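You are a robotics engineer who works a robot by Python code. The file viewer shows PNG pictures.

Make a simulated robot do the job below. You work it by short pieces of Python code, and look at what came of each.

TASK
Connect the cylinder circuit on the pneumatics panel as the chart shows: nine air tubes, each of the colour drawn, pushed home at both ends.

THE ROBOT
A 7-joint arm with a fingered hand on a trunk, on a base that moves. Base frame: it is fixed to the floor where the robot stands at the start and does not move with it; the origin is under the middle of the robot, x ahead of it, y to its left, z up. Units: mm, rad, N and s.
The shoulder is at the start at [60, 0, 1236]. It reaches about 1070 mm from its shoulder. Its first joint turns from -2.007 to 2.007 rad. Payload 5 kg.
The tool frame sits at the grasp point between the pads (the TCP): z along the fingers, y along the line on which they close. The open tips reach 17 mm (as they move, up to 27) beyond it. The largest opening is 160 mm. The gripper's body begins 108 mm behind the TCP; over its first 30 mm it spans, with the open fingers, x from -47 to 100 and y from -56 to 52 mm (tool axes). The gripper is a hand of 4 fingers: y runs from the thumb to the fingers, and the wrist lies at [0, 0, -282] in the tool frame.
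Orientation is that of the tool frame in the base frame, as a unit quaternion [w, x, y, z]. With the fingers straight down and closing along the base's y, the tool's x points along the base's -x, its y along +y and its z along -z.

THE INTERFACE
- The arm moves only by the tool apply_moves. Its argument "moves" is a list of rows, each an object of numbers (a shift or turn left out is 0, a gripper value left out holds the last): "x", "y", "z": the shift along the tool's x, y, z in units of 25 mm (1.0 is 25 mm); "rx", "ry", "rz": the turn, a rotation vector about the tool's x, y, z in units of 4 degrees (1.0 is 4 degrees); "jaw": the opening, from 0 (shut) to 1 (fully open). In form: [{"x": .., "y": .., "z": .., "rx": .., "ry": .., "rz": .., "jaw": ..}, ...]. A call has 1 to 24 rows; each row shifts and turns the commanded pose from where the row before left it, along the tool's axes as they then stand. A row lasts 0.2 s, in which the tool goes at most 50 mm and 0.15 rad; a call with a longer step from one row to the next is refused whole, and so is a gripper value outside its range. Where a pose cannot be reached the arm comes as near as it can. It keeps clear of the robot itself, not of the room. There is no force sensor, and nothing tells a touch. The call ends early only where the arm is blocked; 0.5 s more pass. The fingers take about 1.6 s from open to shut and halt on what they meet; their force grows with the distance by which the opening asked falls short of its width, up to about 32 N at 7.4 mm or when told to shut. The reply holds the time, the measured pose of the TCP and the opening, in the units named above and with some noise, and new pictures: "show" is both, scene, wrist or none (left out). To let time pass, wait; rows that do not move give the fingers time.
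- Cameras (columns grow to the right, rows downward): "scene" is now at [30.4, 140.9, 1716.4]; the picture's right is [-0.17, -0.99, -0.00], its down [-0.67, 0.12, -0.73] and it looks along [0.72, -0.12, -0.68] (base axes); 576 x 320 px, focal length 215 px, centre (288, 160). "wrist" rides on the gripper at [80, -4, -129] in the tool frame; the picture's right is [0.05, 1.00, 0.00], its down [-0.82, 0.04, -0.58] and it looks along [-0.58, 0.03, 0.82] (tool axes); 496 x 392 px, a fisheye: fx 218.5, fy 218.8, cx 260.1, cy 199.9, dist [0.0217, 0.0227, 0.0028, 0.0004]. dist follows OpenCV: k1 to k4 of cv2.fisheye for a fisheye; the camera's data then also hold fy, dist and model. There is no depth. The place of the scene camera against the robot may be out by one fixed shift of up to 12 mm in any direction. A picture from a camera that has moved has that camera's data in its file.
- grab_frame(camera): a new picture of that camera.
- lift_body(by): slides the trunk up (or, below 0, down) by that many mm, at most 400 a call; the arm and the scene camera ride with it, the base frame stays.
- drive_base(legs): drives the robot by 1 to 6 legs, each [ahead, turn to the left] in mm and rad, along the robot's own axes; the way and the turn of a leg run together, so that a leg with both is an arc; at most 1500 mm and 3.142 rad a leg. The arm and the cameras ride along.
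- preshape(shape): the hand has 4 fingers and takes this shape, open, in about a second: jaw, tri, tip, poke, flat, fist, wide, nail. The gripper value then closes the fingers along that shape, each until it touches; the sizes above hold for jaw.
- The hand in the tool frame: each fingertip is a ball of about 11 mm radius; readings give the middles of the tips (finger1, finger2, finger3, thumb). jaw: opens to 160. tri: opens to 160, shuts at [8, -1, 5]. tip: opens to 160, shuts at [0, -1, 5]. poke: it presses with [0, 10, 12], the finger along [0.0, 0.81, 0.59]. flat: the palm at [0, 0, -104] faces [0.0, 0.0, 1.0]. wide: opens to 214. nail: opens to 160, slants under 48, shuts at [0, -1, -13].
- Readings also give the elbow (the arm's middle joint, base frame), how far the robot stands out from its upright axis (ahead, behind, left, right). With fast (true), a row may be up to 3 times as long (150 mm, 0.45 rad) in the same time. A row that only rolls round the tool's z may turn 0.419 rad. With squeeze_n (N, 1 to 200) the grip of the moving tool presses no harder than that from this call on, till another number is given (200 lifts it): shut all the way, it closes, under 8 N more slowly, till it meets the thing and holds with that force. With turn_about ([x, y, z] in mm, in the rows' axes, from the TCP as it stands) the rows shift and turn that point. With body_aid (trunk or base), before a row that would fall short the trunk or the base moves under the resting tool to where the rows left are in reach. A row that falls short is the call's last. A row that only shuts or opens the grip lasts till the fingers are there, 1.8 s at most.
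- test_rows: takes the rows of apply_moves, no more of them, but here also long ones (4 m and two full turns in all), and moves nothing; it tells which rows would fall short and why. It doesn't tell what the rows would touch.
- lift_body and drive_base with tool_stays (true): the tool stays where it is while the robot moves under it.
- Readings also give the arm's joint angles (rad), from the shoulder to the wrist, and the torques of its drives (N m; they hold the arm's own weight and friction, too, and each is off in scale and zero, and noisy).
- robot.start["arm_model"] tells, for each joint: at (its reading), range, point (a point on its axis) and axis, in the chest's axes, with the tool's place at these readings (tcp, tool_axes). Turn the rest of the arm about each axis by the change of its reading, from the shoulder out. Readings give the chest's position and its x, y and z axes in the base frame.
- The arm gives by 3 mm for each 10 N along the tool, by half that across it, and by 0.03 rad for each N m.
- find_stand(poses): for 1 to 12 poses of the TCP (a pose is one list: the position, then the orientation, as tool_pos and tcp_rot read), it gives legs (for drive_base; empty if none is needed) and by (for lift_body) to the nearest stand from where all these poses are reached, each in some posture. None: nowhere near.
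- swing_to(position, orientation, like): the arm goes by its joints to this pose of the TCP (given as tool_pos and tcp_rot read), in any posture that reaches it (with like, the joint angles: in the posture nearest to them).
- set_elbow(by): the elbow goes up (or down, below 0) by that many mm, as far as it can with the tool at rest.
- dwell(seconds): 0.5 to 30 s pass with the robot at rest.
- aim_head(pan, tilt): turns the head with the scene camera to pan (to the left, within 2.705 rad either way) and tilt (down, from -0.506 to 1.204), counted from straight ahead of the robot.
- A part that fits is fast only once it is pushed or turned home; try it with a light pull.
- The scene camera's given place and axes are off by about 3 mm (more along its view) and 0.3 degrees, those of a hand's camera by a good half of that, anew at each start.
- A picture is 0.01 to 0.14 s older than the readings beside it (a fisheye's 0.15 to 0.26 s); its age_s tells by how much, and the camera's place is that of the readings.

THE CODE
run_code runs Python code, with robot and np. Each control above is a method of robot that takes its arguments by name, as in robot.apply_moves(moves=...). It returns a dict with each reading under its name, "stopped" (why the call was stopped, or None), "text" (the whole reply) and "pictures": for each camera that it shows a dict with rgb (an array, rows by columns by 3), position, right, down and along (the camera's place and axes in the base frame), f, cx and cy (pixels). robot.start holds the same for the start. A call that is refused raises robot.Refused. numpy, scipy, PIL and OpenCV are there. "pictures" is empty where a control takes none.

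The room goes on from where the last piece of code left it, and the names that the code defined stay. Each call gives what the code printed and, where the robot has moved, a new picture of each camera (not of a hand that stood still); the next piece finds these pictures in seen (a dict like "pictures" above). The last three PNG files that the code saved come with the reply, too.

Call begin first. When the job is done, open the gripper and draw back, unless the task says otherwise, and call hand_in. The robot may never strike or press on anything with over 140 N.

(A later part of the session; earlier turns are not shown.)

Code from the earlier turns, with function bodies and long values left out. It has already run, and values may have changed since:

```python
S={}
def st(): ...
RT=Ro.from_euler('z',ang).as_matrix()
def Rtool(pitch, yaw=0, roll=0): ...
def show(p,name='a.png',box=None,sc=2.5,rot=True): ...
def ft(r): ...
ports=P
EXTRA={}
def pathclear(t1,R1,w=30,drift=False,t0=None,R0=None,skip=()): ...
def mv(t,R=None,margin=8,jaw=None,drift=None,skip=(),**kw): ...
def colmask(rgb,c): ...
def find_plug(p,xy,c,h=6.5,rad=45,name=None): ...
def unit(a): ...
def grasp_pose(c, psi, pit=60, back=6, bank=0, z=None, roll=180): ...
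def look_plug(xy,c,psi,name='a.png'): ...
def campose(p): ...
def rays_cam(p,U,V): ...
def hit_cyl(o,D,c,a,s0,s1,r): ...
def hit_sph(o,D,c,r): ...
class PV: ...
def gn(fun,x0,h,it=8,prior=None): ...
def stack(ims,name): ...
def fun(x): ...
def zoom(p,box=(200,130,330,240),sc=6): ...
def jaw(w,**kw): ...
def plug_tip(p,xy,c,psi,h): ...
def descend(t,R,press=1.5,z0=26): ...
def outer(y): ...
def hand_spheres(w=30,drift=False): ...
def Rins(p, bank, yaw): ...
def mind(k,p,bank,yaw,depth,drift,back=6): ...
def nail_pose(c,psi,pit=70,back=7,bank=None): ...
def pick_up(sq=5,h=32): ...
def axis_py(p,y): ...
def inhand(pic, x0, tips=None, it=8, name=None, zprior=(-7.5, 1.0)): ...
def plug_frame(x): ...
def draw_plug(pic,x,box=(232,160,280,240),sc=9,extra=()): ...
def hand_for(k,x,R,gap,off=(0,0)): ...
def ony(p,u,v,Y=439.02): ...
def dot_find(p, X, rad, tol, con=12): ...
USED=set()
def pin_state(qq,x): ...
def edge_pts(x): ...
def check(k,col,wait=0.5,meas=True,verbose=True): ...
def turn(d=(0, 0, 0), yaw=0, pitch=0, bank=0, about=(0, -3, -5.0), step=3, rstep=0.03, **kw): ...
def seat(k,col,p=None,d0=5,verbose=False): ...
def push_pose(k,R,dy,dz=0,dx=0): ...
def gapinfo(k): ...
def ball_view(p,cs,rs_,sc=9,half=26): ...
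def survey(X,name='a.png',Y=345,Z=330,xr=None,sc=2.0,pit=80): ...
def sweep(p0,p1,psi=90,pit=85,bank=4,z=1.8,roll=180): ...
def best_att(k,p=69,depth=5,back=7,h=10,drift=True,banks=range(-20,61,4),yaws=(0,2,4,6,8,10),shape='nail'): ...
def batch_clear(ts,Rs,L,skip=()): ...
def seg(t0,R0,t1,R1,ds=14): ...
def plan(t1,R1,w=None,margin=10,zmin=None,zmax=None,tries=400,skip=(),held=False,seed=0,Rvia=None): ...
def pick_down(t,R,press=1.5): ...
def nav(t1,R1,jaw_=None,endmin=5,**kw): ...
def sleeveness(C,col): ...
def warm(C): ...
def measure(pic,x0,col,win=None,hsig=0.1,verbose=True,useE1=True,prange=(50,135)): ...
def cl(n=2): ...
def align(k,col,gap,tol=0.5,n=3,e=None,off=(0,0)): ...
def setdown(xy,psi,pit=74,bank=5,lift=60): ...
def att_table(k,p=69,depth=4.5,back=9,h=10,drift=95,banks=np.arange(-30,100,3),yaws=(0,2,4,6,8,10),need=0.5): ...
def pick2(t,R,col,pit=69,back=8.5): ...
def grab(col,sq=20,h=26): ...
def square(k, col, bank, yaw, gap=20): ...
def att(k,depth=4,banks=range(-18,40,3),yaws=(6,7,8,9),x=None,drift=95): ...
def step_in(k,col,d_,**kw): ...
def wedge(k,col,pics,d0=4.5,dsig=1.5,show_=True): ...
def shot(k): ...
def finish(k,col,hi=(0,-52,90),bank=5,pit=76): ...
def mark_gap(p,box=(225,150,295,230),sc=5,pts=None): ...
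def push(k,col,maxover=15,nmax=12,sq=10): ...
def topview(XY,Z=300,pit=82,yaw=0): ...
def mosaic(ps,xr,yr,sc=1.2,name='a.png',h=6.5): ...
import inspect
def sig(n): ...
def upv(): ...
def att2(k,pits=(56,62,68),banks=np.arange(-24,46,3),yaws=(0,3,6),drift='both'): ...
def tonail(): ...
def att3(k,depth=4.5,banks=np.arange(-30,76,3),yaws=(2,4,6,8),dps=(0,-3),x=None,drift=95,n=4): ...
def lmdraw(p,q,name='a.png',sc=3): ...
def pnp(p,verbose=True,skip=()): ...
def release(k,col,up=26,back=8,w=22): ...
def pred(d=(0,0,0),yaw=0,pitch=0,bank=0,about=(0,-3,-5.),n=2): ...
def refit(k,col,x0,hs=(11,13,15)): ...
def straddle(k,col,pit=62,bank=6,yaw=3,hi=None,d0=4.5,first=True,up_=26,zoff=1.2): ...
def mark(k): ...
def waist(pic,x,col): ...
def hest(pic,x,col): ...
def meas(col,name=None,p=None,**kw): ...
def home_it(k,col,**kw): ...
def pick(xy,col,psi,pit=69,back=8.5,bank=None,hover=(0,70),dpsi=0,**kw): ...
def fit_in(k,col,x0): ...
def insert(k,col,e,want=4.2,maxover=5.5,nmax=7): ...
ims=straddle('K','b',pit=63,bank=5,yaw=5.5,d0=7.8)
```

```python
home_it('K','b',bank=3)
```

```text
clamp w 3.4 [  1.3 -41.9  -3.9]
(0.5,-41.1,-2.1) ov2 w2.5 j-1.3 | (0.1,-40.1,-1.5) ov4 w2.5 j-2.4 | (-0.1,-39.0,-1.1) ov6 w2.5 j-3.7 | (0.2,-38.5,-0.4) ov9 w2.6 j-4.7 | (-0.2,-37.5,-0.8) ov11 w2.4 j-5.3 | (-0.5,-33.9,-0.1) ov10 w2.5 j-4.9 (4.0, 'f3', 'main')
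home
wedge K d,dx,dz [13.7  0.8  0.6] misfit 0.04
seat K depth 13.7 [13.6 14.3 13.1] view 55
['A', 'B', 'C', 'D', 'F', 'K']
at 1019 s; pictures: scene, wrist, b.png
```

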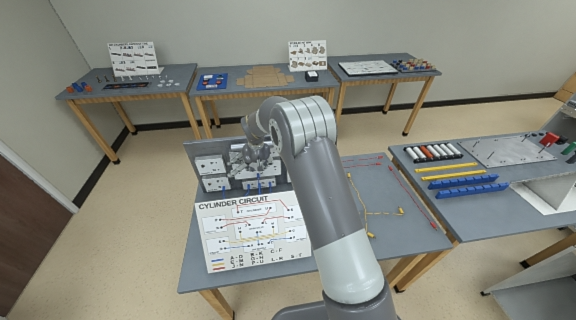

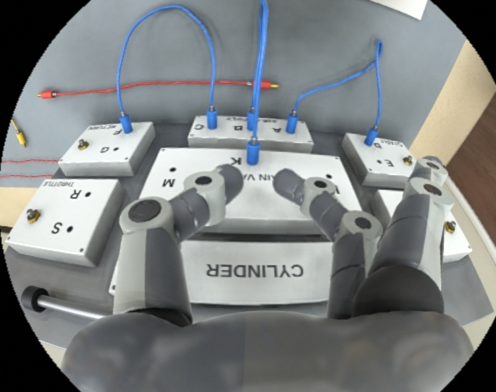

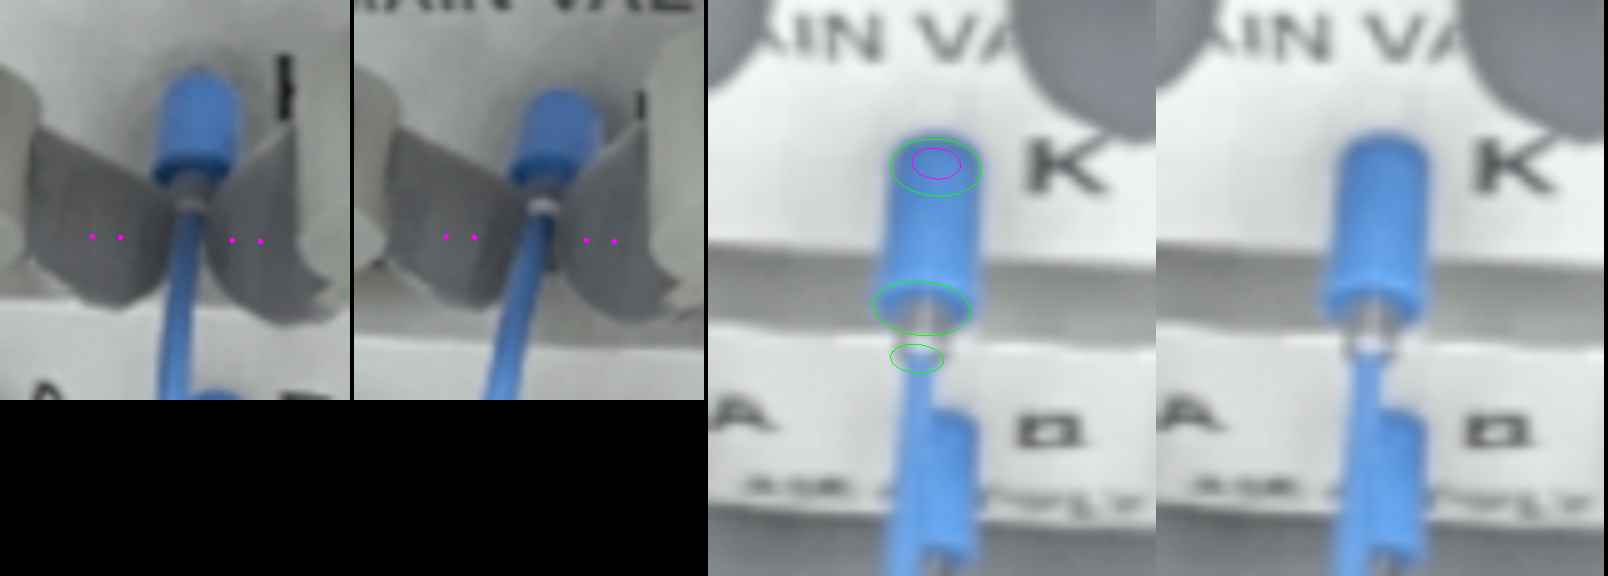

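```python
nav([420,345,260],Rtool(80,0,180)); tonail()
rem=list('GHEMJLNPRSTU'); banks=np.arange(-45,91,3); yaws=(2,4,6,8,10)
def plugpts(k): return np.array([ports[k]+[0,-y,0] for y in(4,10,16,23,28,31.5,38,45,52)]),np.array([6.5]*4+[3.6]*2+[0.,-3,-6])
def tables(x=np.array([9,-3.3,11,71,0.]),depth=5):
    L1,_=hand_spheres(5,95); L2,_=hand_spheres(13,False); L3,_=hand_spheres(8,109); out={}
    sv=dict(EXTRA); EXTRA.clear()
    try:
        for k in rem:
            Rs=np.array([Rins(x[3],b,y) for y in yaws for b in banks]); env=np.full(len(Rs),99.); oth={j:np.full(len(Rs),99.) for j in ports if j!=k}
            for g,L,sl in((-depth,L1,0),(10,L1,0),(26,L1,0),(-depth+1,L2,1.5)):
                ts=np.array([hand_for(k,x,R,g) for R in Rs]); env=np.minimum(env,batch_clear(ts,Rs,L)+sl)
                Rt=np.einsum('ji,njk->nik',RT,Rs); Pp=np.einsum('nij,mj->nmi',Rt,L[:,:3])+ts[:,None]
                for j in oth:
                    if np.linalg.norm(ports[j]-ports[k])>260: continue
                    pts,r_=plugpts(j); oth[j]=np.minimum(oth[j],((np.linalg.norm(Pp[:,:,None]-pts,axis=3)-r_).min(2)-L[:,3]).min(1)+sl)
            out[k]=(env,oth)
    finally: EXTRA.update(sv)
    return out
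TB_=tables()
def opts(k,plugged,need=1.0):
    env,oth=TB_[k]; C=np.min([env]+[oth[j] for j in plugged if j!=k],0).reshape(len(yaws),-1); out=[]
    for i,yw in enumerate(yaws):
        okb=banks[C[i]>=need]
        if len(okb):
            segs=np.split(okb,np.nonzero(np.diff(okb)>3.1)[0]+1); out.append(f'y{yw}:'+','.join(f'{s[0]}..{s[-1]}' for s in segs))
    return ' '.join(out)
for k in rem:
    print(k,'now:',opts(k,USED)); base_=opts(k,USED)
    for j in rem:
        if j!=k and opts(k,USED|{j})!=base_: print('    +',j,opts(k,USED|{j}))
```

```text
G now: y4:-45..-45 y6:-45..-45,54..54 y8:-45..-45,-12..-9,51..63 y10:-45..-42,-24..24,45..78
    + M y6:54..54 y8:51..63 y10:45..78
    + R y8:-12..-9 y10:-24..21
    + S y4:-45..-45 y6:-45..-45 y8:-45..-45,51..51 y10:-45..-42,24..24,45..57
    + U y4:-45..-45 y6:-45..-45,54..54 y8:-45..-45,-12..-9,51..63 y10:-45..-45,-24..24,45..78
H now: y8:-6..0 y10:-42..30,78..90
    + E y8:-6..0 y10:-15..30,78..90
    + M y8:-6..0 y10:-42..30
    + J y10:-42..-36,15..30,78..90
    + L y8:-6..0 y10:-42..30
    + N y10:78..90
    + P y8:-6..0 y10:-24..9,78..90
    + T y10:-42..-30
E now: y6:21..21 y8:-9..3,18..27 y10:-45..72
    + H y8:-9..3 y10:-45..0,51..69
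    + J y6:21..21 y8:-9..3,18..27 y10:-45..39
    + N y6:21..21 y8:-9..3,18..21 y10:-27..21
    + P y8:24..27 y10:-45..-30,24..57
    + T y6:21..21 y8:-9..3,18..21 y10:-45..21,36..72
M now: y8:45..51 y10:-3..90
    + G y8:45..51 y10:-3..48
    + J y8:45..51 y10:12..90
    + L y8:45..51 y10:3..90
    + R y8:51..51 y10:-3..0,51..69
    + S y10:-3..18,69..90
    + U 
J now: y2:-21..-21 y4:-21..6 y6:-24..18 y8:-27..27 y10:-45..51
    + L y2:-21..-21 y4:-21..6 y6:-24..9 y8:-27..6 y10:-45..6,51..51
    + T y6:-24..-24 y8:-27..-27 y10:-45..-27
    + U y2:-21..-21 y4:-21..6 y6:-24..18 y8:-27..27 y10:-45..27
L now: y8:21..24 y10:-45..90
    + H y8:21..24 y10:-45..-42,-15..90
    + M y8:21..24 y10:-45..27,78..90
    + J y8:21..24 y10:-18..90
    + R y8:21..24 y10:-45..60
    + S y8:21..24 y10:-45..45,87..90
    + T y8:21..24 y10:-36..90
    + U y8:21..24 y10:-45..-39,15..39
N now: y2:57..90 y4:57..90 y6:54..90 y8:-30..-21,-9..3,51..90 y10:-45..90
    + H y2:57..78 y4:57..75 y6:54..54,63..66,75..75 y8:-30..-21,-9..3,51..51 y10:-45..48
    + J y2:57..69 y4:57..69 y6:54..66 y8:-30..-21,-9..3,51..66 y10:-45..66
    + P y8:-30..-21,-9..3 y10:-45..42,90..90
    + T y8:-30..-21,-9..3 y10:-45..24,84..84
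P now: y2:21..90 y4:21..90 y6:21..90 y8:-9..3,18..90 y10:-45..90
    + J y2:21..90 y4:21..87 y6:21..87 y8:-9..3,18..87 y10:-45..84
    + N y2:21..81 y4:21..81 y6:21..78 y8:-9..3,18..78 y10:-45..78
    + T y2:21..39,63..78 y4:24..30,36..36,60..78 y6:60..78 y8:-9..3,60..78 y10:-45..6,57..78
R now: y4:57..57 y6:54..60 y8:15..21,51..66 y10:-45..90
    + M y4:57..57 y6:54..60 y8:15..21,51..66 y10:-15..90
    + S y8:15..21 y10:-45..42,90..90
    + U y4:57..57 y6:54..60 y8:51..66 y10:-12..-12,36..90
S now: y8:-12..-6,75..90 y10:-45..24,45..90
    + R y8:-12..-6,75..78 y10:-45..24,45..78
    + U y8:75..90 y10:45..90
T now: y2:6..90 y4:6..90 y6:3..90 y8:3..90 y10:-45..90
    + J y2:6..87 y4:6..84 y6:3..81 y8:3..81 y10:-45..78
    + N y2:6..90 y4:6..90 y6:3..90 y8:3..90 y10:-39..90
    + P y2:6..90 y4:6..90 y6:3..90 y8:3..90 y10:-6..90
    + U y2:6..72 y4:6..72 y6:3..69 y8:3..69 y10:-45..66
U now: y2:48..90 y4:45..90 y6:45..90 y8:-27..-24,42..90 y10:-45..90
    + S y2:48..69 y4:45..45,57..60,69..69 y8:-27..-24,90..90 y10:-45..39,90..90
at 1024 s; pictures: scene, wrist
```

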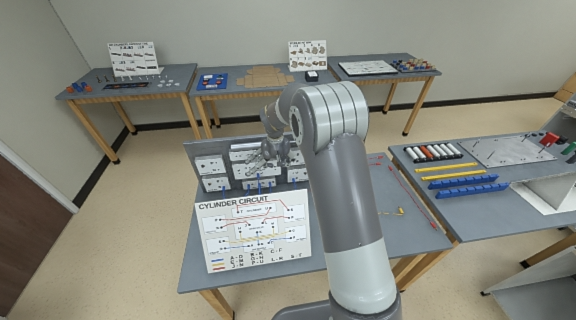

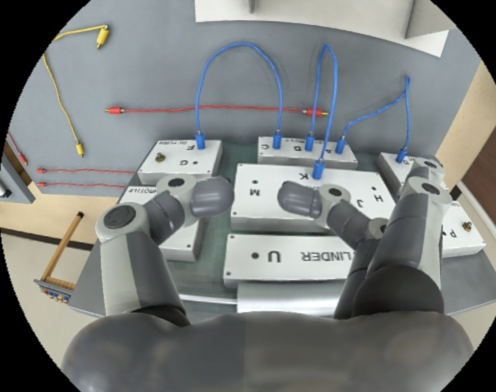

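```python
p=topview((800,250),130,pit=85); mosaic([p],(640,940),(80,300),sc=4); show(p,'b.png',sc=2)
```

```text
at 1028 s; pictures: scene, wrist, a.png, b.png
```

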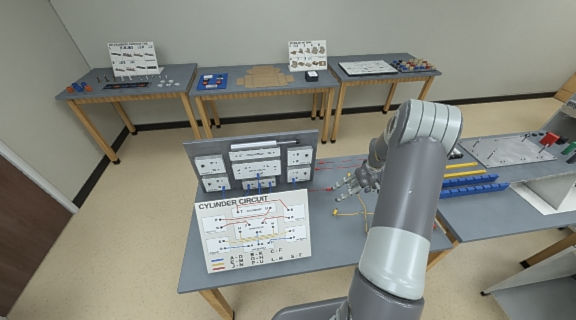

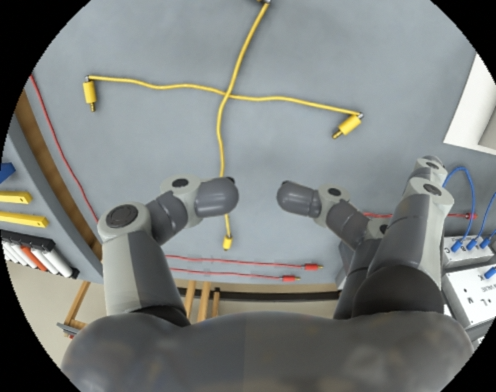

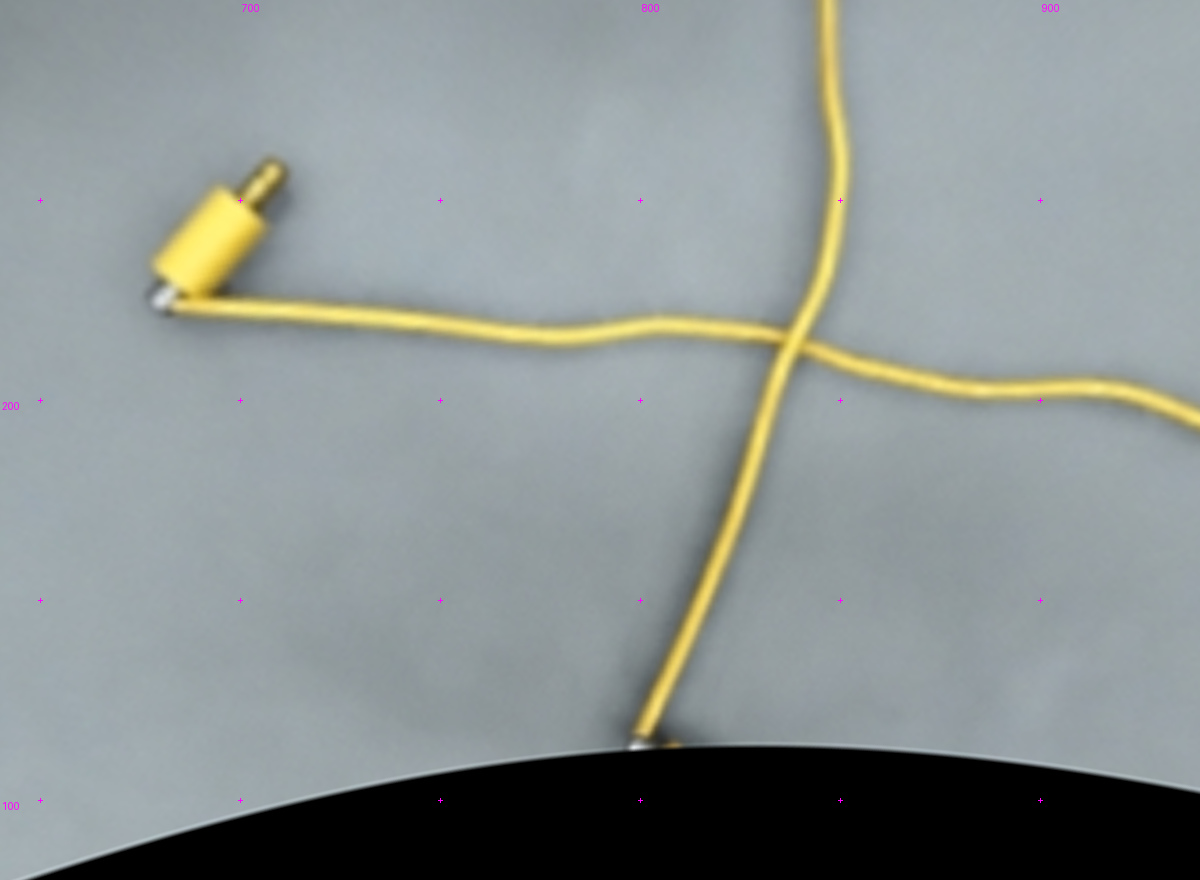

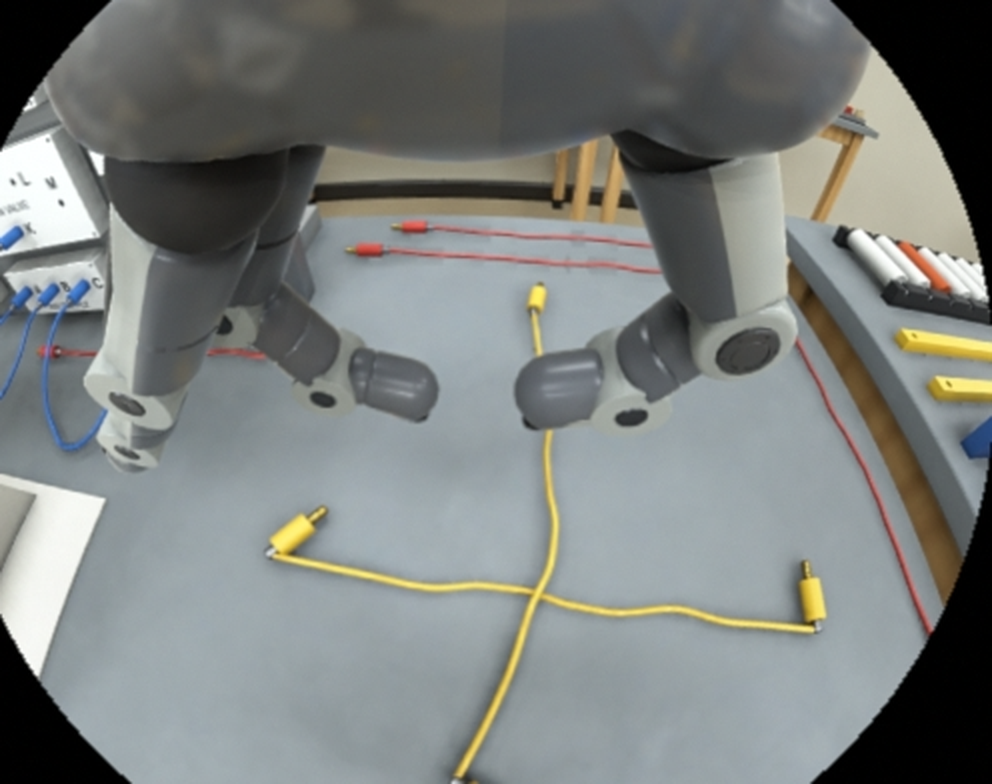

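```python
pick((850,467),'y',82,pit=68,back=9); i0=S['im']; stack([i0],'b.png'); st()
```

```text
plug [849.8 469.5] 79.0 32.4 14.4
clear [(69.8, 'f1', 'back'), (84.0, 'f3', 'back')]
down [1.  1.2 0.4] [ 0.5 -0.6  1. ] [-4.53, -33.09, 1.51, -10.09, 0.7, -0.6, -0.1]
plug in hand [ 5.4 -0.2  9.  67.3 -1.4] res [ 0.   0.  -0.4  0.3] w 8.4 21.4
plug in hand [ 8.3 -0.2  9.  67.1 -1.4] res [ 0.1  0.  -1.3  0.9] w 8.6 20.9
time 1037.1 | tool_pos [1442.0, 283.1, 803.5] | tcp_rot [-0.103, 0.711, -0.676, -0.167] | width 24.0 | joint angles [0.52, 1.372, 0.106, 0.867, 0.002, 0.656, -2.187] | elbow [1405.5, -151.9, 1272.0] | robot x, y, heading [1322.7, -581.2, 1.812] | stands out [868.0, 302.0, 345.0, 419.0] | trunk travel left (down, up) [-845.0, 145.0] |
at 1037 s; pictures: scene, wrist, a.png, b.png
```

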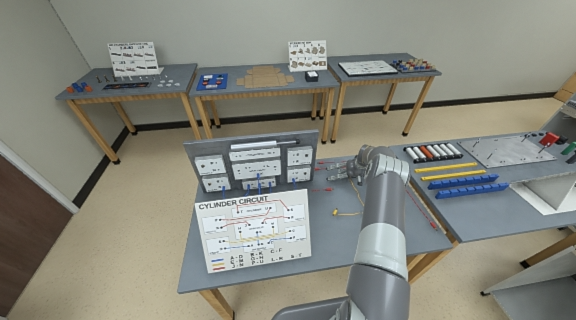

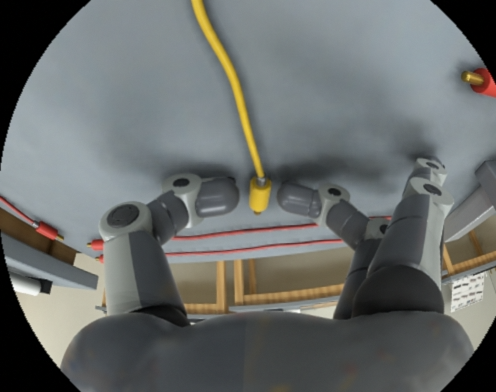

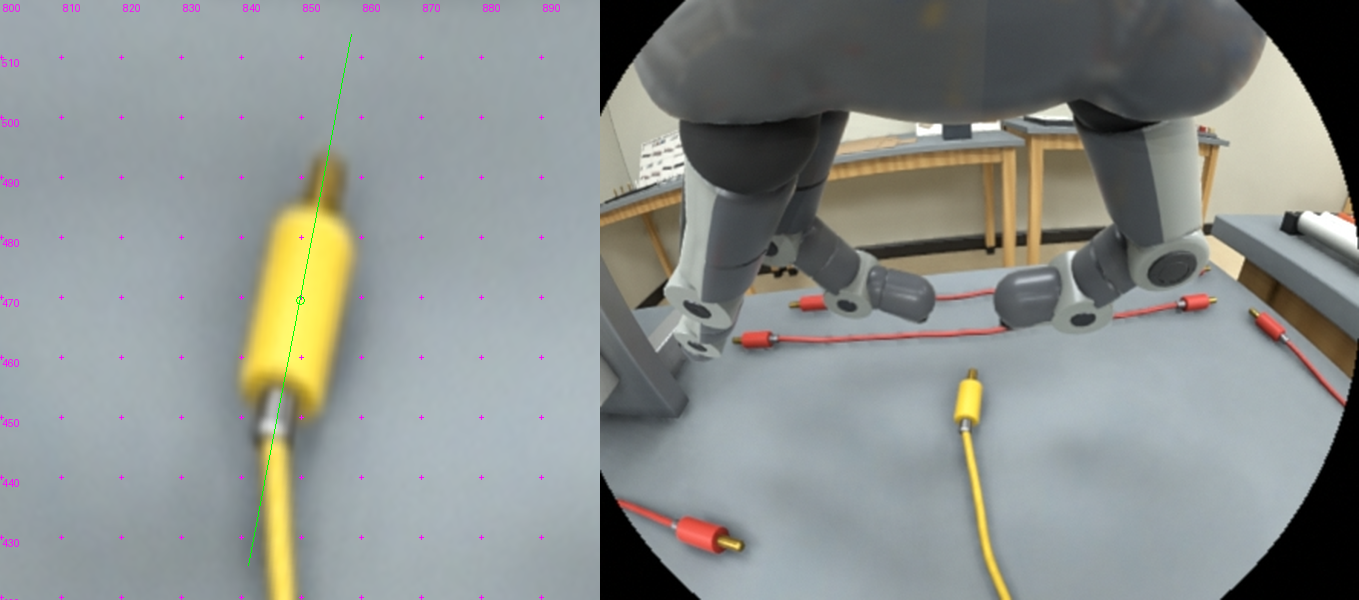

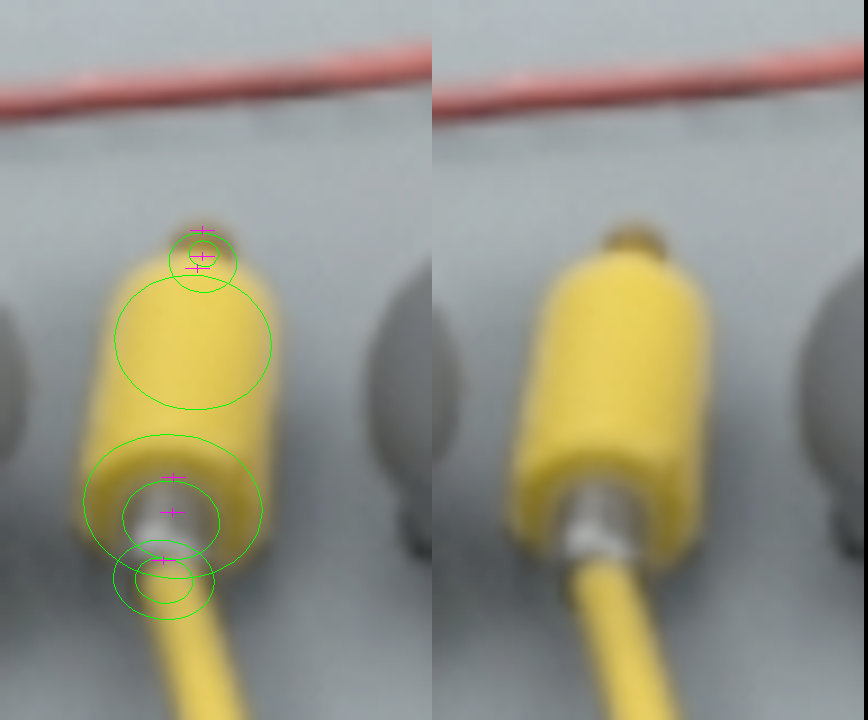

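```python
src=inspect.getsource(measure)
src=src.replace("G=[-gw*useE1,-gs*(col!='y'),gs,-gs]","g2=-gs if col!='y' else -np.interp(ss+1.2,ss,gaussian_filter1d(C[:,:2].mean(1)/np.percentile(C[250:420,:2].mean(1),85),5,order=1))\n        G=[-gw*useE1,g2,gs,-gs]").replace("0.5*(col!='y')","0.5")
exec(src); MEASURE_SRC=src
x,im=measure(S['pre'],S['x'],'y'); x2,_=measure(S['pre'],S['x'],'y',useE1=False)
im=grab('y',sq=24); i1=meas('y'); stack([im,i1],'b.png')
```

```text
plug in hand [ 8.3 -0.2  9.  67.1 -1.3] res [ 0.3 -0.6 -1.   0.9] w 8.5 20.9
plug in hand [ 8.3 -0.2  9.  68.3 -1.4] res [ 0.   0.2 -1.1  0.7] w 7.2 21.0
(1038.6, 7.7, [[30, 116, -8], [0, 12, -12], [-30, 113, -6], [1, -18, -14]])
(1041.0, 6.3, [[30, 113, -5], [-1, 13, -10], [-30, 110, -4], [0, -17, -14]])
(1042.8, 4.7, [[30, 108, 0], [0, 12, -11], [-30, 95, 4], [0, -17, -14]])
plug in hand [10.6 -3.  10.  68.2  0.8] res [ 0.1 -0.1 -1.2  0.9] w 8.1 20.2
waist 7.7 h 9.8 width 4.7
plug in hand [10.5 -3.   9.8 68.1  0.8] res [ 0.1 -0.1 -1.1  0.8] w 8.0 20.1
at 1043 s; pictures: scene, wrist, b.png
```

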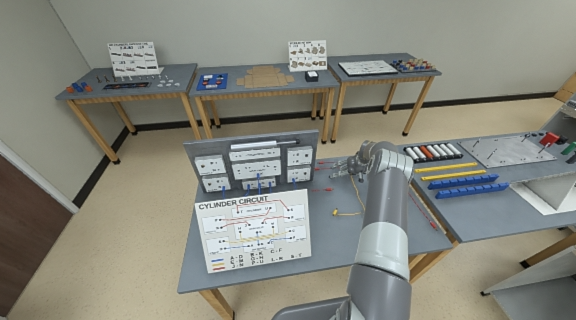

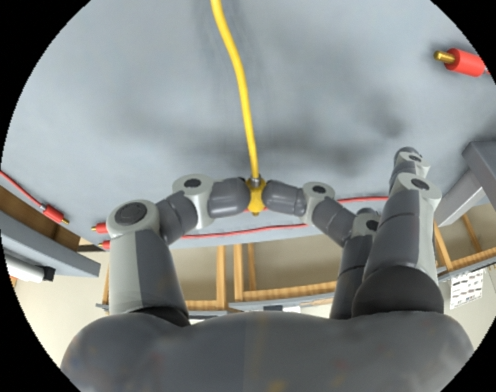

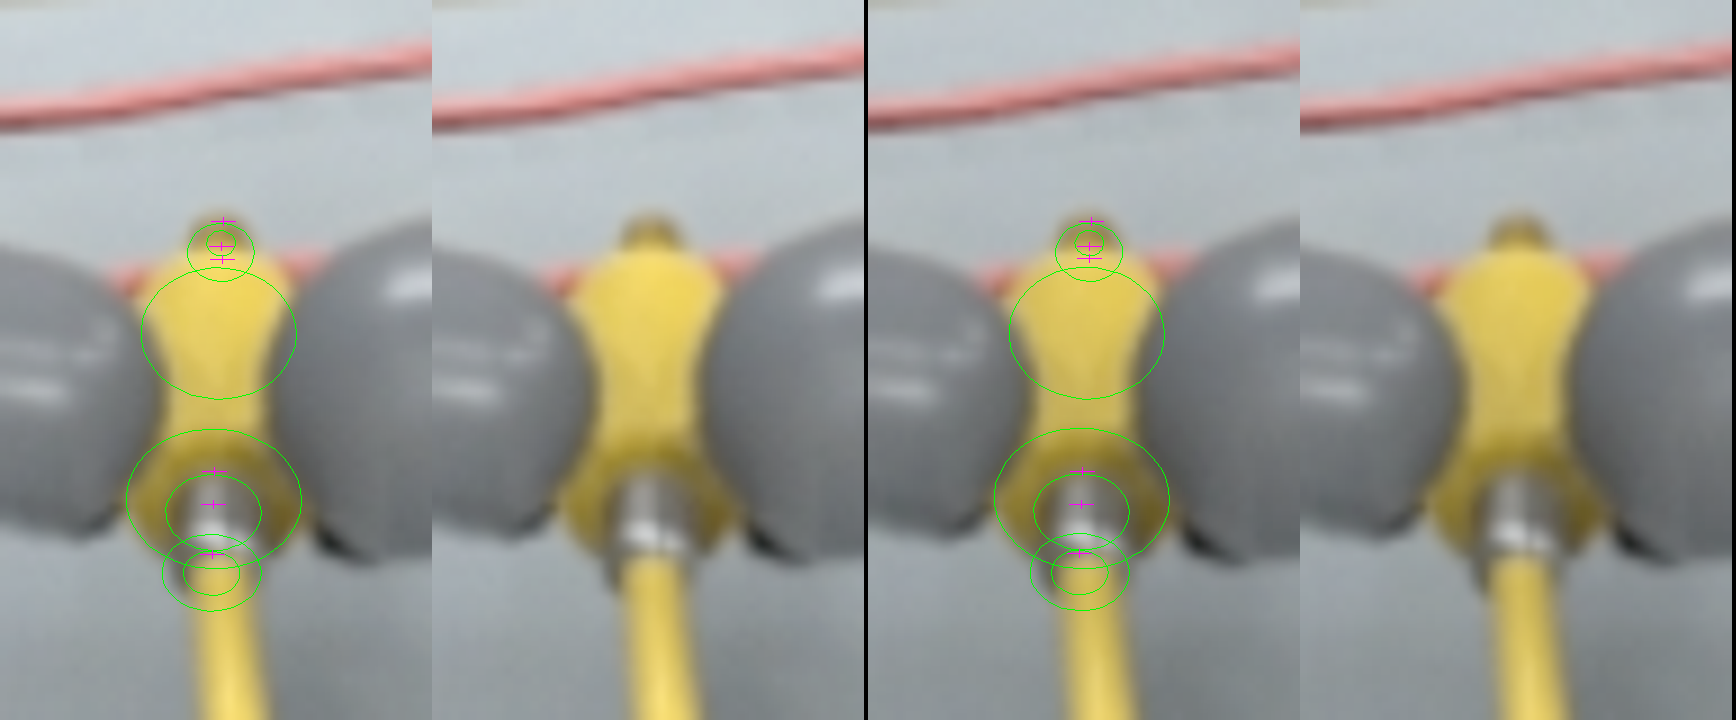

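```python
mv([835,440,90],step=12,skip=('table',))
nav([740,370,125],Rins(68,15,0),step=15,rstep=0.08,held=True)
nav([600,365,125],Rins(68,45,3),step=15,rstep=0.08,held=True)
i0=meas('y'); att3('G',banks=np.arange(44,66,2),yaws=(5,6,7,8),dps=(0,)); show(S['pic'],'a.png',sc=2); stack([i0],'b.png'); st()
```

```text
go err [ 0.851 -1.711 -2.4  ] 0.003
waist 6.9 h 10.9 width 3.8
plug in hand [10.1 -3.3 10.9 69.6  1. ] res [ 0.1 -0.9  1.5 -0.7] w 7.4 18.9
G dp 0 yaw 5 [(54, 2.4), (56, 1.4), (52, 0.4), (58, -0.1)] [(2.4, 'f3', 'thrR'), (2.8, 'f3', 'main')]
G dp 0 yaw 6 [(54, 3.8), (56, 2.7), (52, 1.5), (58, 1.3)] [(3.8, 'f3', 'main'), (3.9, 'f3', 'thrR')]
G dp 0 yaw 7 [(54, 4.9), (56, 4.0), (52, 2.8), (58, 2.8)] [(4.9, 'f3', 'main'), (5.4, 'f3', 'thrR')]
G dp 0 yaw 8 [(54, 6.1), (56, 5.3), (58, 4.2), (52, 4.1)] [(6.1, 'f3', 'main'), (6.8, 'f3', 'thrR')]
time 1050.4 | tool_pos [1226.2, 129.5, 924.6] | tcp_rot [0.184, 0.685, -0.594, -0.38] | width 3.8 | joint angles [0.902, 1.154, 0.656, 1.508, 0.229, 0.805, -2.608] | elbow [1512.3, -216.8, 1363.6] | robot x, y, heading [1322.7, -581.2, 1.812] | stands out [751.0, 302.0, 345.0, 359.0] | trunk travel left (down, up) [-845.0, 145.0] |
at 1050 s; pictures: scene, wrist, a.png, b.png
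```

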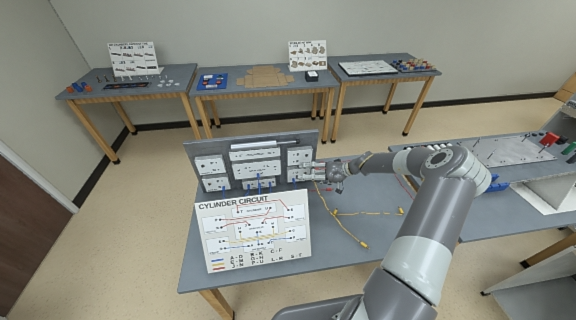

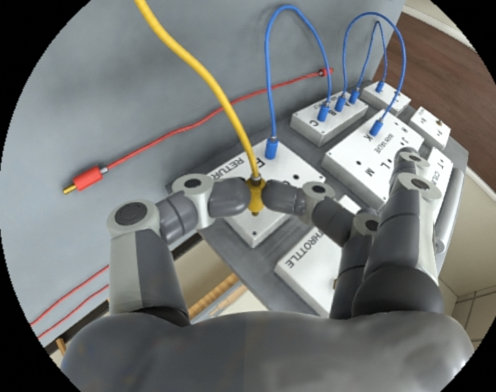

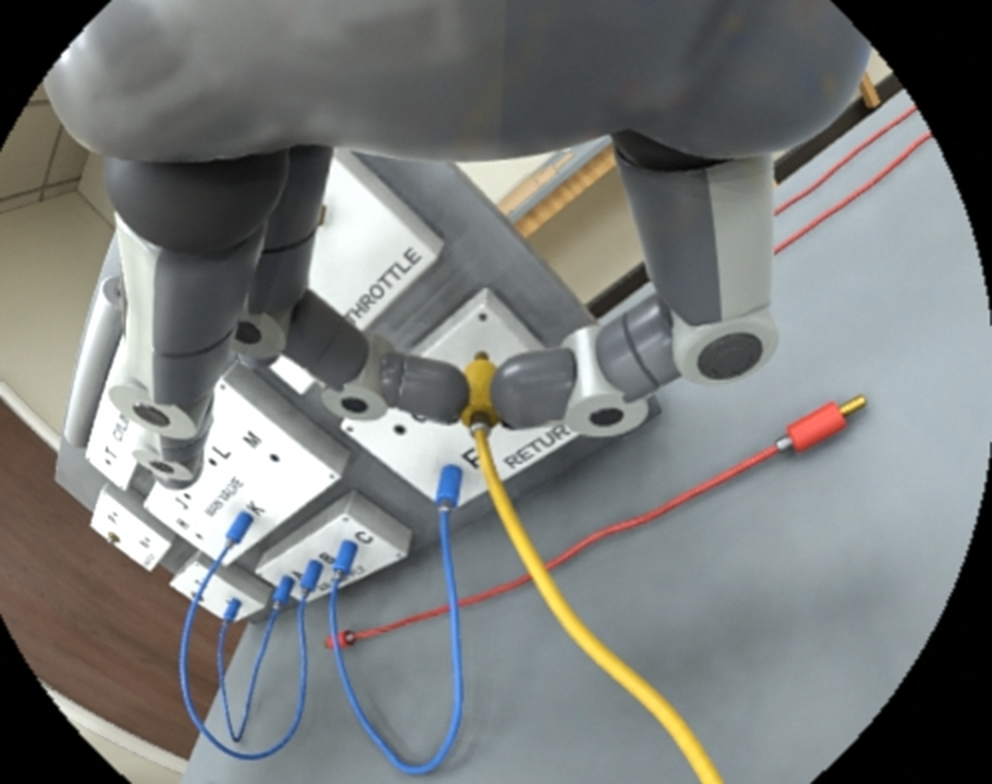

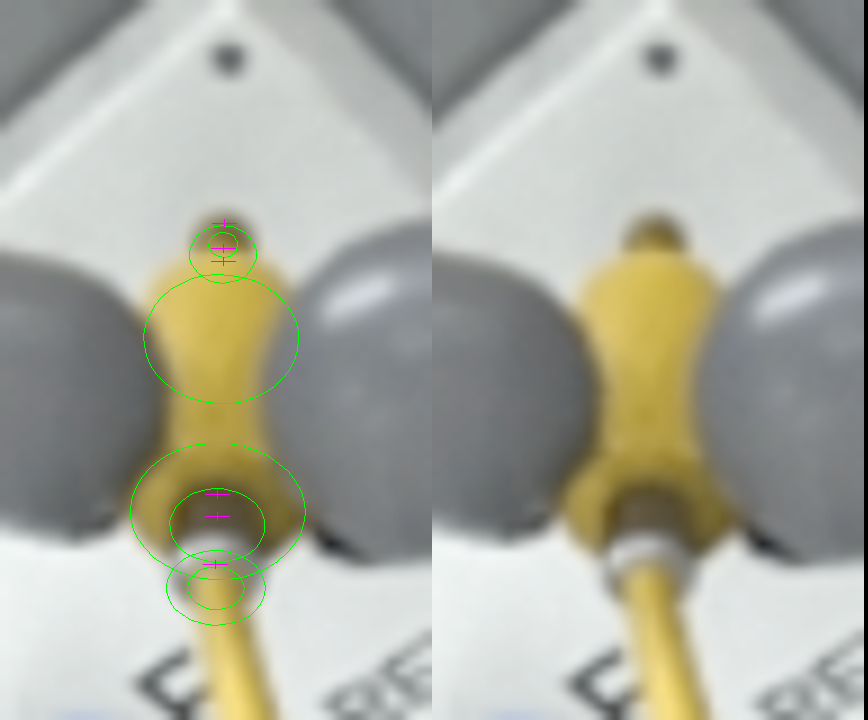

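```python
S['h']=11.7; S['x'][0]+=0.9
e,ax=square('G','y',54,6,gap=26); print(cl(3))
e,ax=align('G','y',15); i0=S['im'][120:680,80:370]; _=pnp(S['pic'])
ims=insert('G','y',e,want=5.5); stack([i0]+ims,'b.png')
```

```text
tip-port [  1.64 -25.11  -0.24] axis yaw,up [3.1 4.6] (3.8, [[30, 108, 0], [0, 12, -11], [-30, 95, 4], [0, -17, -14]]) [-5.29, -28.17, 11.12, -4.91, 1.47, 0.85, -0.16]
[(28.7, 'f3', 'main'), (30.5, 'f3', 'thrR'), (34.1, 'th', 'ferF')]
  tip-port [  1.86 -25.33  -0.1 ] axis yaw,up [3.  4.8] (3.8, [[30, 108, 0], [0, 12, -11], [-30, 95, 4], [0, -17, -14]]) [-4.33, -28.53, 11.37, -6.19, 1.55, 0.79, -0.03]
  tip-port [  0.15 -15.36  -0.28] axis yaw,up [2.7 4.7] (3.8, [[30, 108, 0], [0, 12, -11], [-30, 95, 4], [0, -17, -14]]) [-3.86, -28.99, 11.17, -5.13, 1.37, 0.88, -0.04]
x [10.8 -3.1 11.7 70.   0.4] [(18.8, 'f3', 'main'), (21.2, 'f3', 'thrR')]
pnp [ 3.4 -0.1 -1.7] {'G': 0.1, 'L': 0.1, 'M': 0.2, 'R': 0.0, 'air10': 0.4, 'air11': 0.1, 'main10': 0.4}
[ 0.4 -4.9 -0.5]
[ 0.5 -1.6  1.1]
[ 0.3  0.8 -0.1] ov-0.0 j6 0.0 w3.8 | d 3.0 tilt 2.2 x[12.5 -3.  13.2 72.1  0.4] (5.8, 'f3', 'main') yw0
[-0.4  2.9 -0.3] ov0.4 j6 -0.4 w3.8 | d -1.8 tilt 30.8 x[  7.8  -2.5  13.2 100.6   1.2] (4.1, 'f3', 'main') yw0
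[0.4 3.9 0.3] ov1.8 j6 -0.7 w3.3 | d -1.3 tilt 30.1 x[ 7.4 -2.5 13.2 99.9 -0. ] (4.0, 'f3', 'thrR') yw0
[0.5 4.9 0.7] ov3.2 j6 -1.4 w3.3 | d 0.0 tilt 29.2 x[ 7.8 -2.5 13.2 99.1 -0.2] (3.1, 'f3', 'thrR') yw0
[0.6 6.9 1.3] ov3.6 j6 -1.9 w3.3 | d -0.7 tilt 33.2 x[  6.1  -2.4  13.2 103.   -0.5] (1.1, 'f3', 'thrR') yw0
[1.1 7.9 2.2] ov5.0 j6 -2.1 w3.3 | d 0.8 tilt 29.8 x[ 6.1 -2.2 13.2 99.7 -0.5] (0.5, 'f3', 'thrR') yw0.8
[1.5 9.5 3.2] ov4.5 j6 -1.6 w3.3 | d 4.4 tilt -4.7 x[ 6.8 -2.9 12.3 65.1 -0.5] (-0.1, 'f3', 'thrR') yw0.8
at 1070 s; pictures: scene, wrist
```

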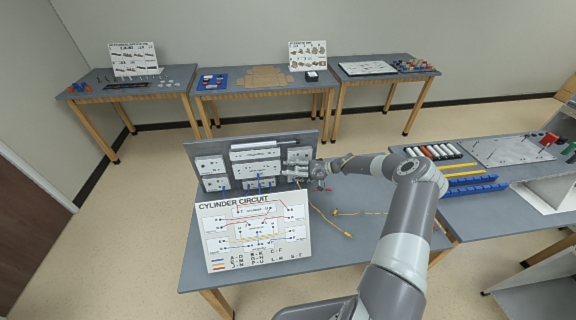

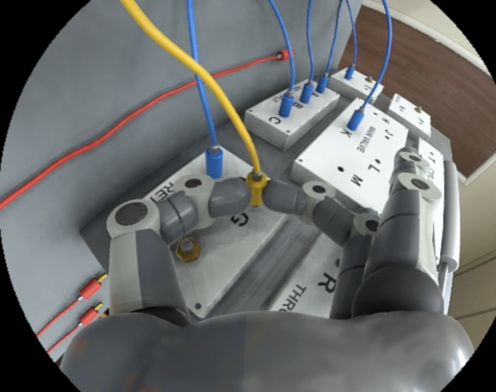

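```python
u=upv(); print(u)
turn(-u*3.5+[0,-2.5,0],step=1.5); shot('G'); tip,ax=pin_state(S['qq'],S['x']); print(np.round(tip-ports['G'],1),S['r']['joint torques'],cl())
stack([i0]+ims[1::2]+[draw_plug(S['pic'],S['x'])[120:680,80:370]],'a.png')
```

```text
[ 0.814 -0.001  0.58 ]
[1.1 9.4 2.8] [-4.72, -30.09, 10.38, -7.04, 1.82, 0.04, -0.14] [(0.4, 'f3', 'thrR'), (4.3, 'f3', 'main')]
at 1071 s; pictures: scene, wrist, a.png
```

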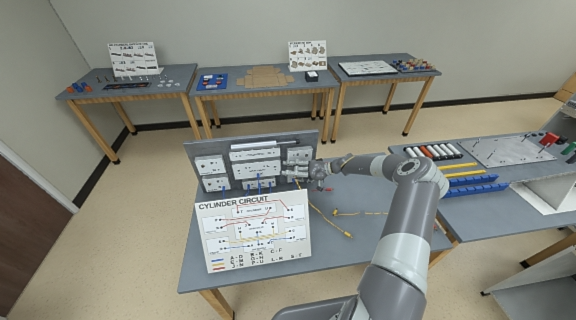

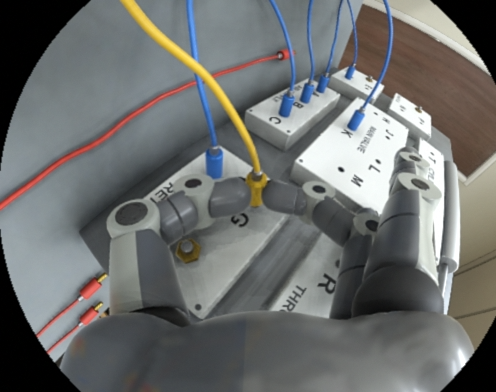

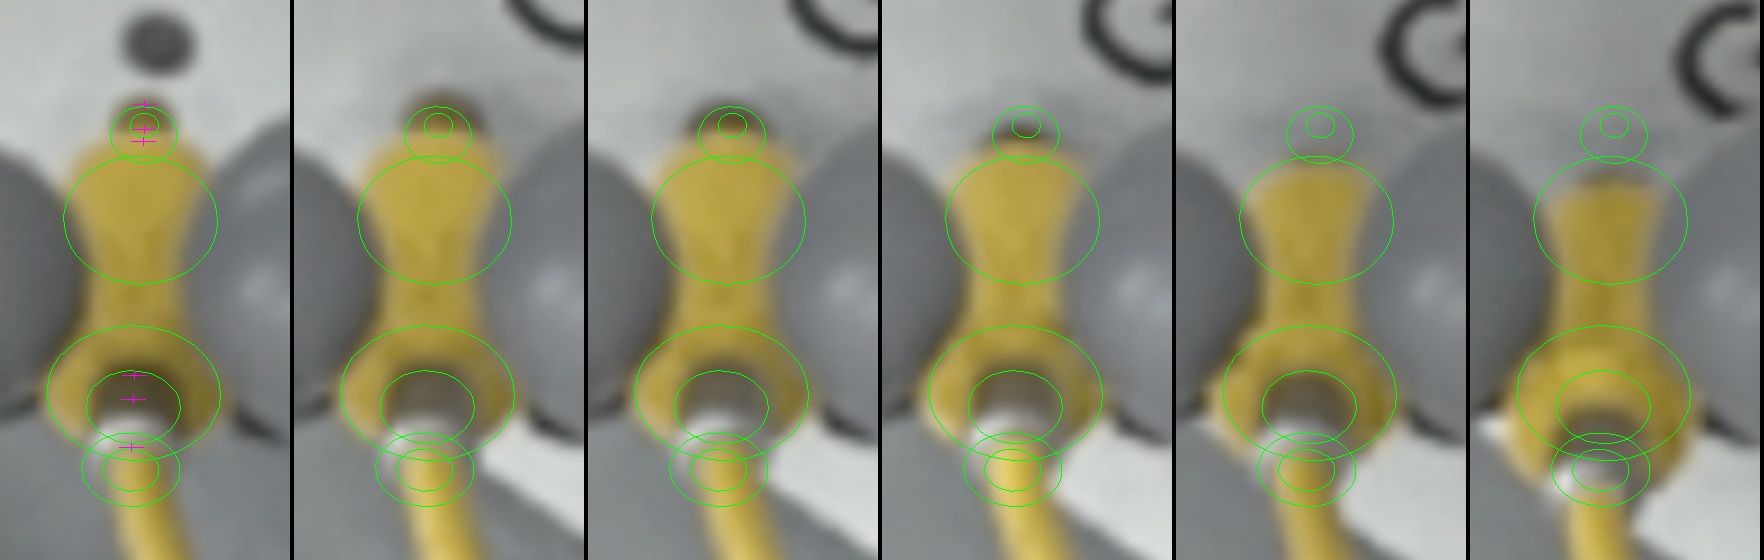

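```python
def fit_in(k,col,x0):
    u=upv(); out=[]
    for h in (x0[2]-1.5,x0[2]+1.5):
        x,im=measure(S['pic'],[x0[0]+1.1*(h-x0[2]),x0[1],h,x0[3],0],col,verbose=False,useE1=False,prange=(x0[3]-6,x0[3]+9)); tip,ax=pin_state(S['qq'],x); e=tip-ports[k]; at=e-ax*e[1]/ax[1]
        out.append(np.r_[at@u,e[1],np.degrees(np.arcsin(ax@u)),x])
    a,b=out; s=np.clip(a[0]/(a[0]-b[0]),-0.3,1.7) if a[0]-b[0]>0.6 else 0.5; o=a+(b-a)*s
    return o[1],o[2],o[3:]
print(fit_in('G','y',np.array([7,-3,12.3,66,0])))
S['over']=1.0; ims=release('G','y',w=18); stack(ims,'b.png'); show(S['pic'],'c.png',sc=2); att2('G',pits=(62,))
```

```text
(np.float64(5.098697677357377), np.float64(-2.6298912703771675), array([ 6.993, -2.83 , 12.785, 67.295, -0.672]))
wedge G d,dx,dz [ 7.1  1.3 -2.8] misfit 0.04
G pit 62 yaw 0 [(-18, -0.5), (-15, -1.2), (45, -1.6), (-21, -3.7), (42, -4.2)]
G pit 62 yaw 3 [(-18, 2.9), (-15, 2.3), (45, 1.7), (-21, -0.1), (42, -0.4)]
G pit 62 yaw 6 [(-18, 6.7), (-15, 6.5), (45, 5.6), (-21, 4.6), (-12, 4.5)]
at 1076 s; pictures: scene, wrist, b.png, c.png
```

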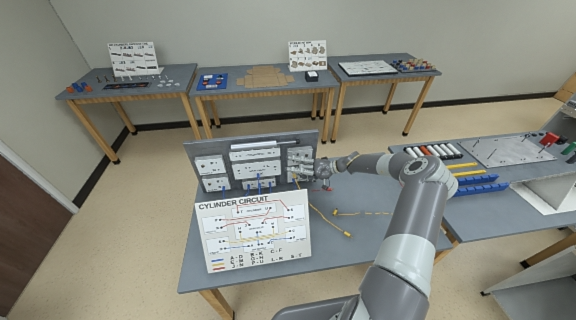

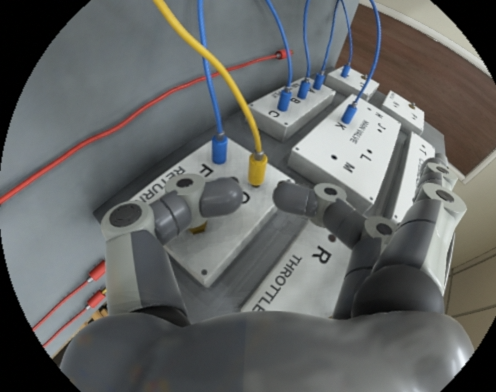

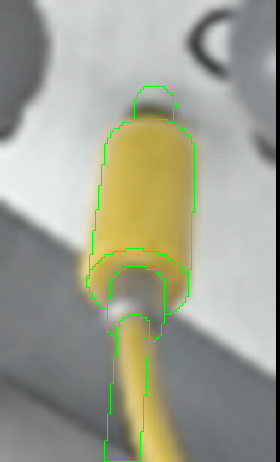

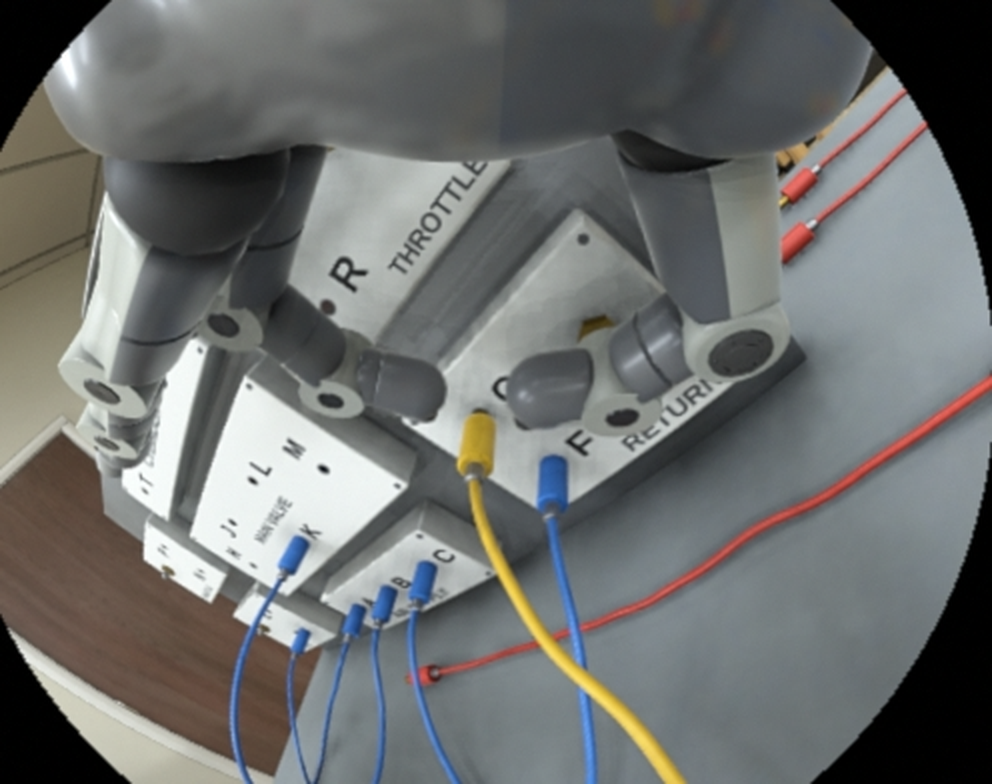

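```python
ims=straddle('G','y',pit=63,bank=2,yaw=6,d0=7); stack(ims,'b.png'); show(S['pic'],'a.png',sc=2)
```

```text
wedge G d,dx,dz [ 7.4  2.9 -4.1] misfit 0.02
wedge G d,dx,dz [ 7.4  2.8 -3.8] misfit 0.03
gap [  4.1 -42.2  -3.9] want [  3.5 -42.6  -3.5] [(25.8, 'f3', 'main'), (26.4, 'thtip', 'ret')]
at 1087 s; pictures: scene, wrist, b.png, a.png
```

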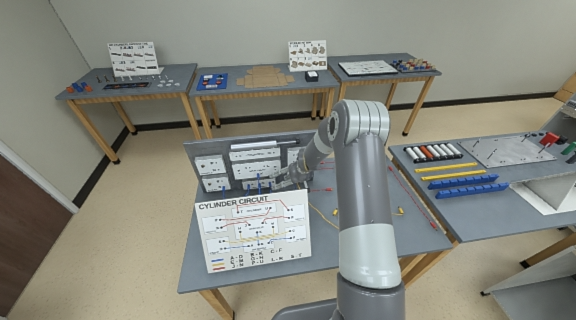

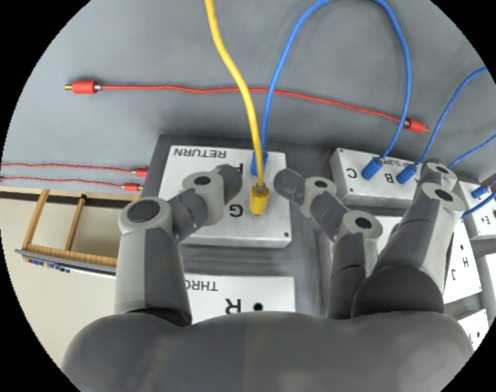

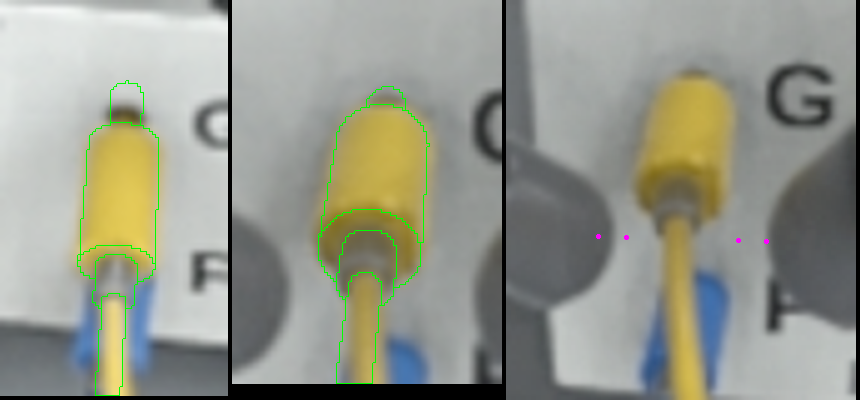

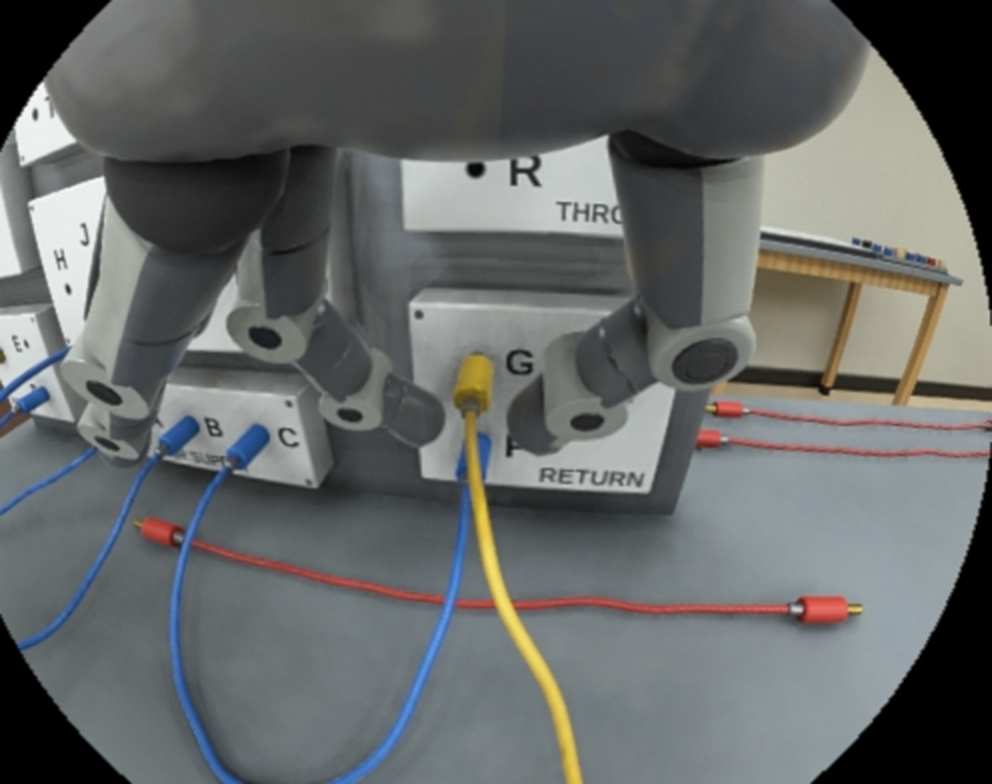

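```python
if home_it('G','y',bank=3):
    nav([620,330,240],Rtool(82,0,180)); tonail(); p=topview((740,220),200); mosaic([p],(540,1060),(60,400),sc=2)
```

```text
clamp w 5.5 [  4.4 -42.5  -4.1]
(3.5,-40.8,-3.2) ov2 w5.0 j-0.8 | (1.9,-40.3,-2.2) ov4 w4.9 j-1.5 | (1.3,-38.8,-1.8) ov6 w5.0 j-3.0 | (1.0,-38.3,-1.4) ov8 w4.9 j-4.2 | (1.1,-37.1,-1.8) ov10 w4.9 j-4.7 | (1.0,-33.1,-1.8) ov9 w4.6 j-4.1 | (1.1,-32.8,-2.4) ov12 w4.7 j-5.6 (3.4, 'f3', 'main')
home
wedge G d,dx,dz [14.1  0.  -0.2] misfit 0.01
seat G depth 14.1 [13.8 14.2 14.2] view 55
['A', 'B', 'C', 'D', 'F', 'G', 'K']
at 1113 s; pictures: scene, wrist, b.png, a.png
```

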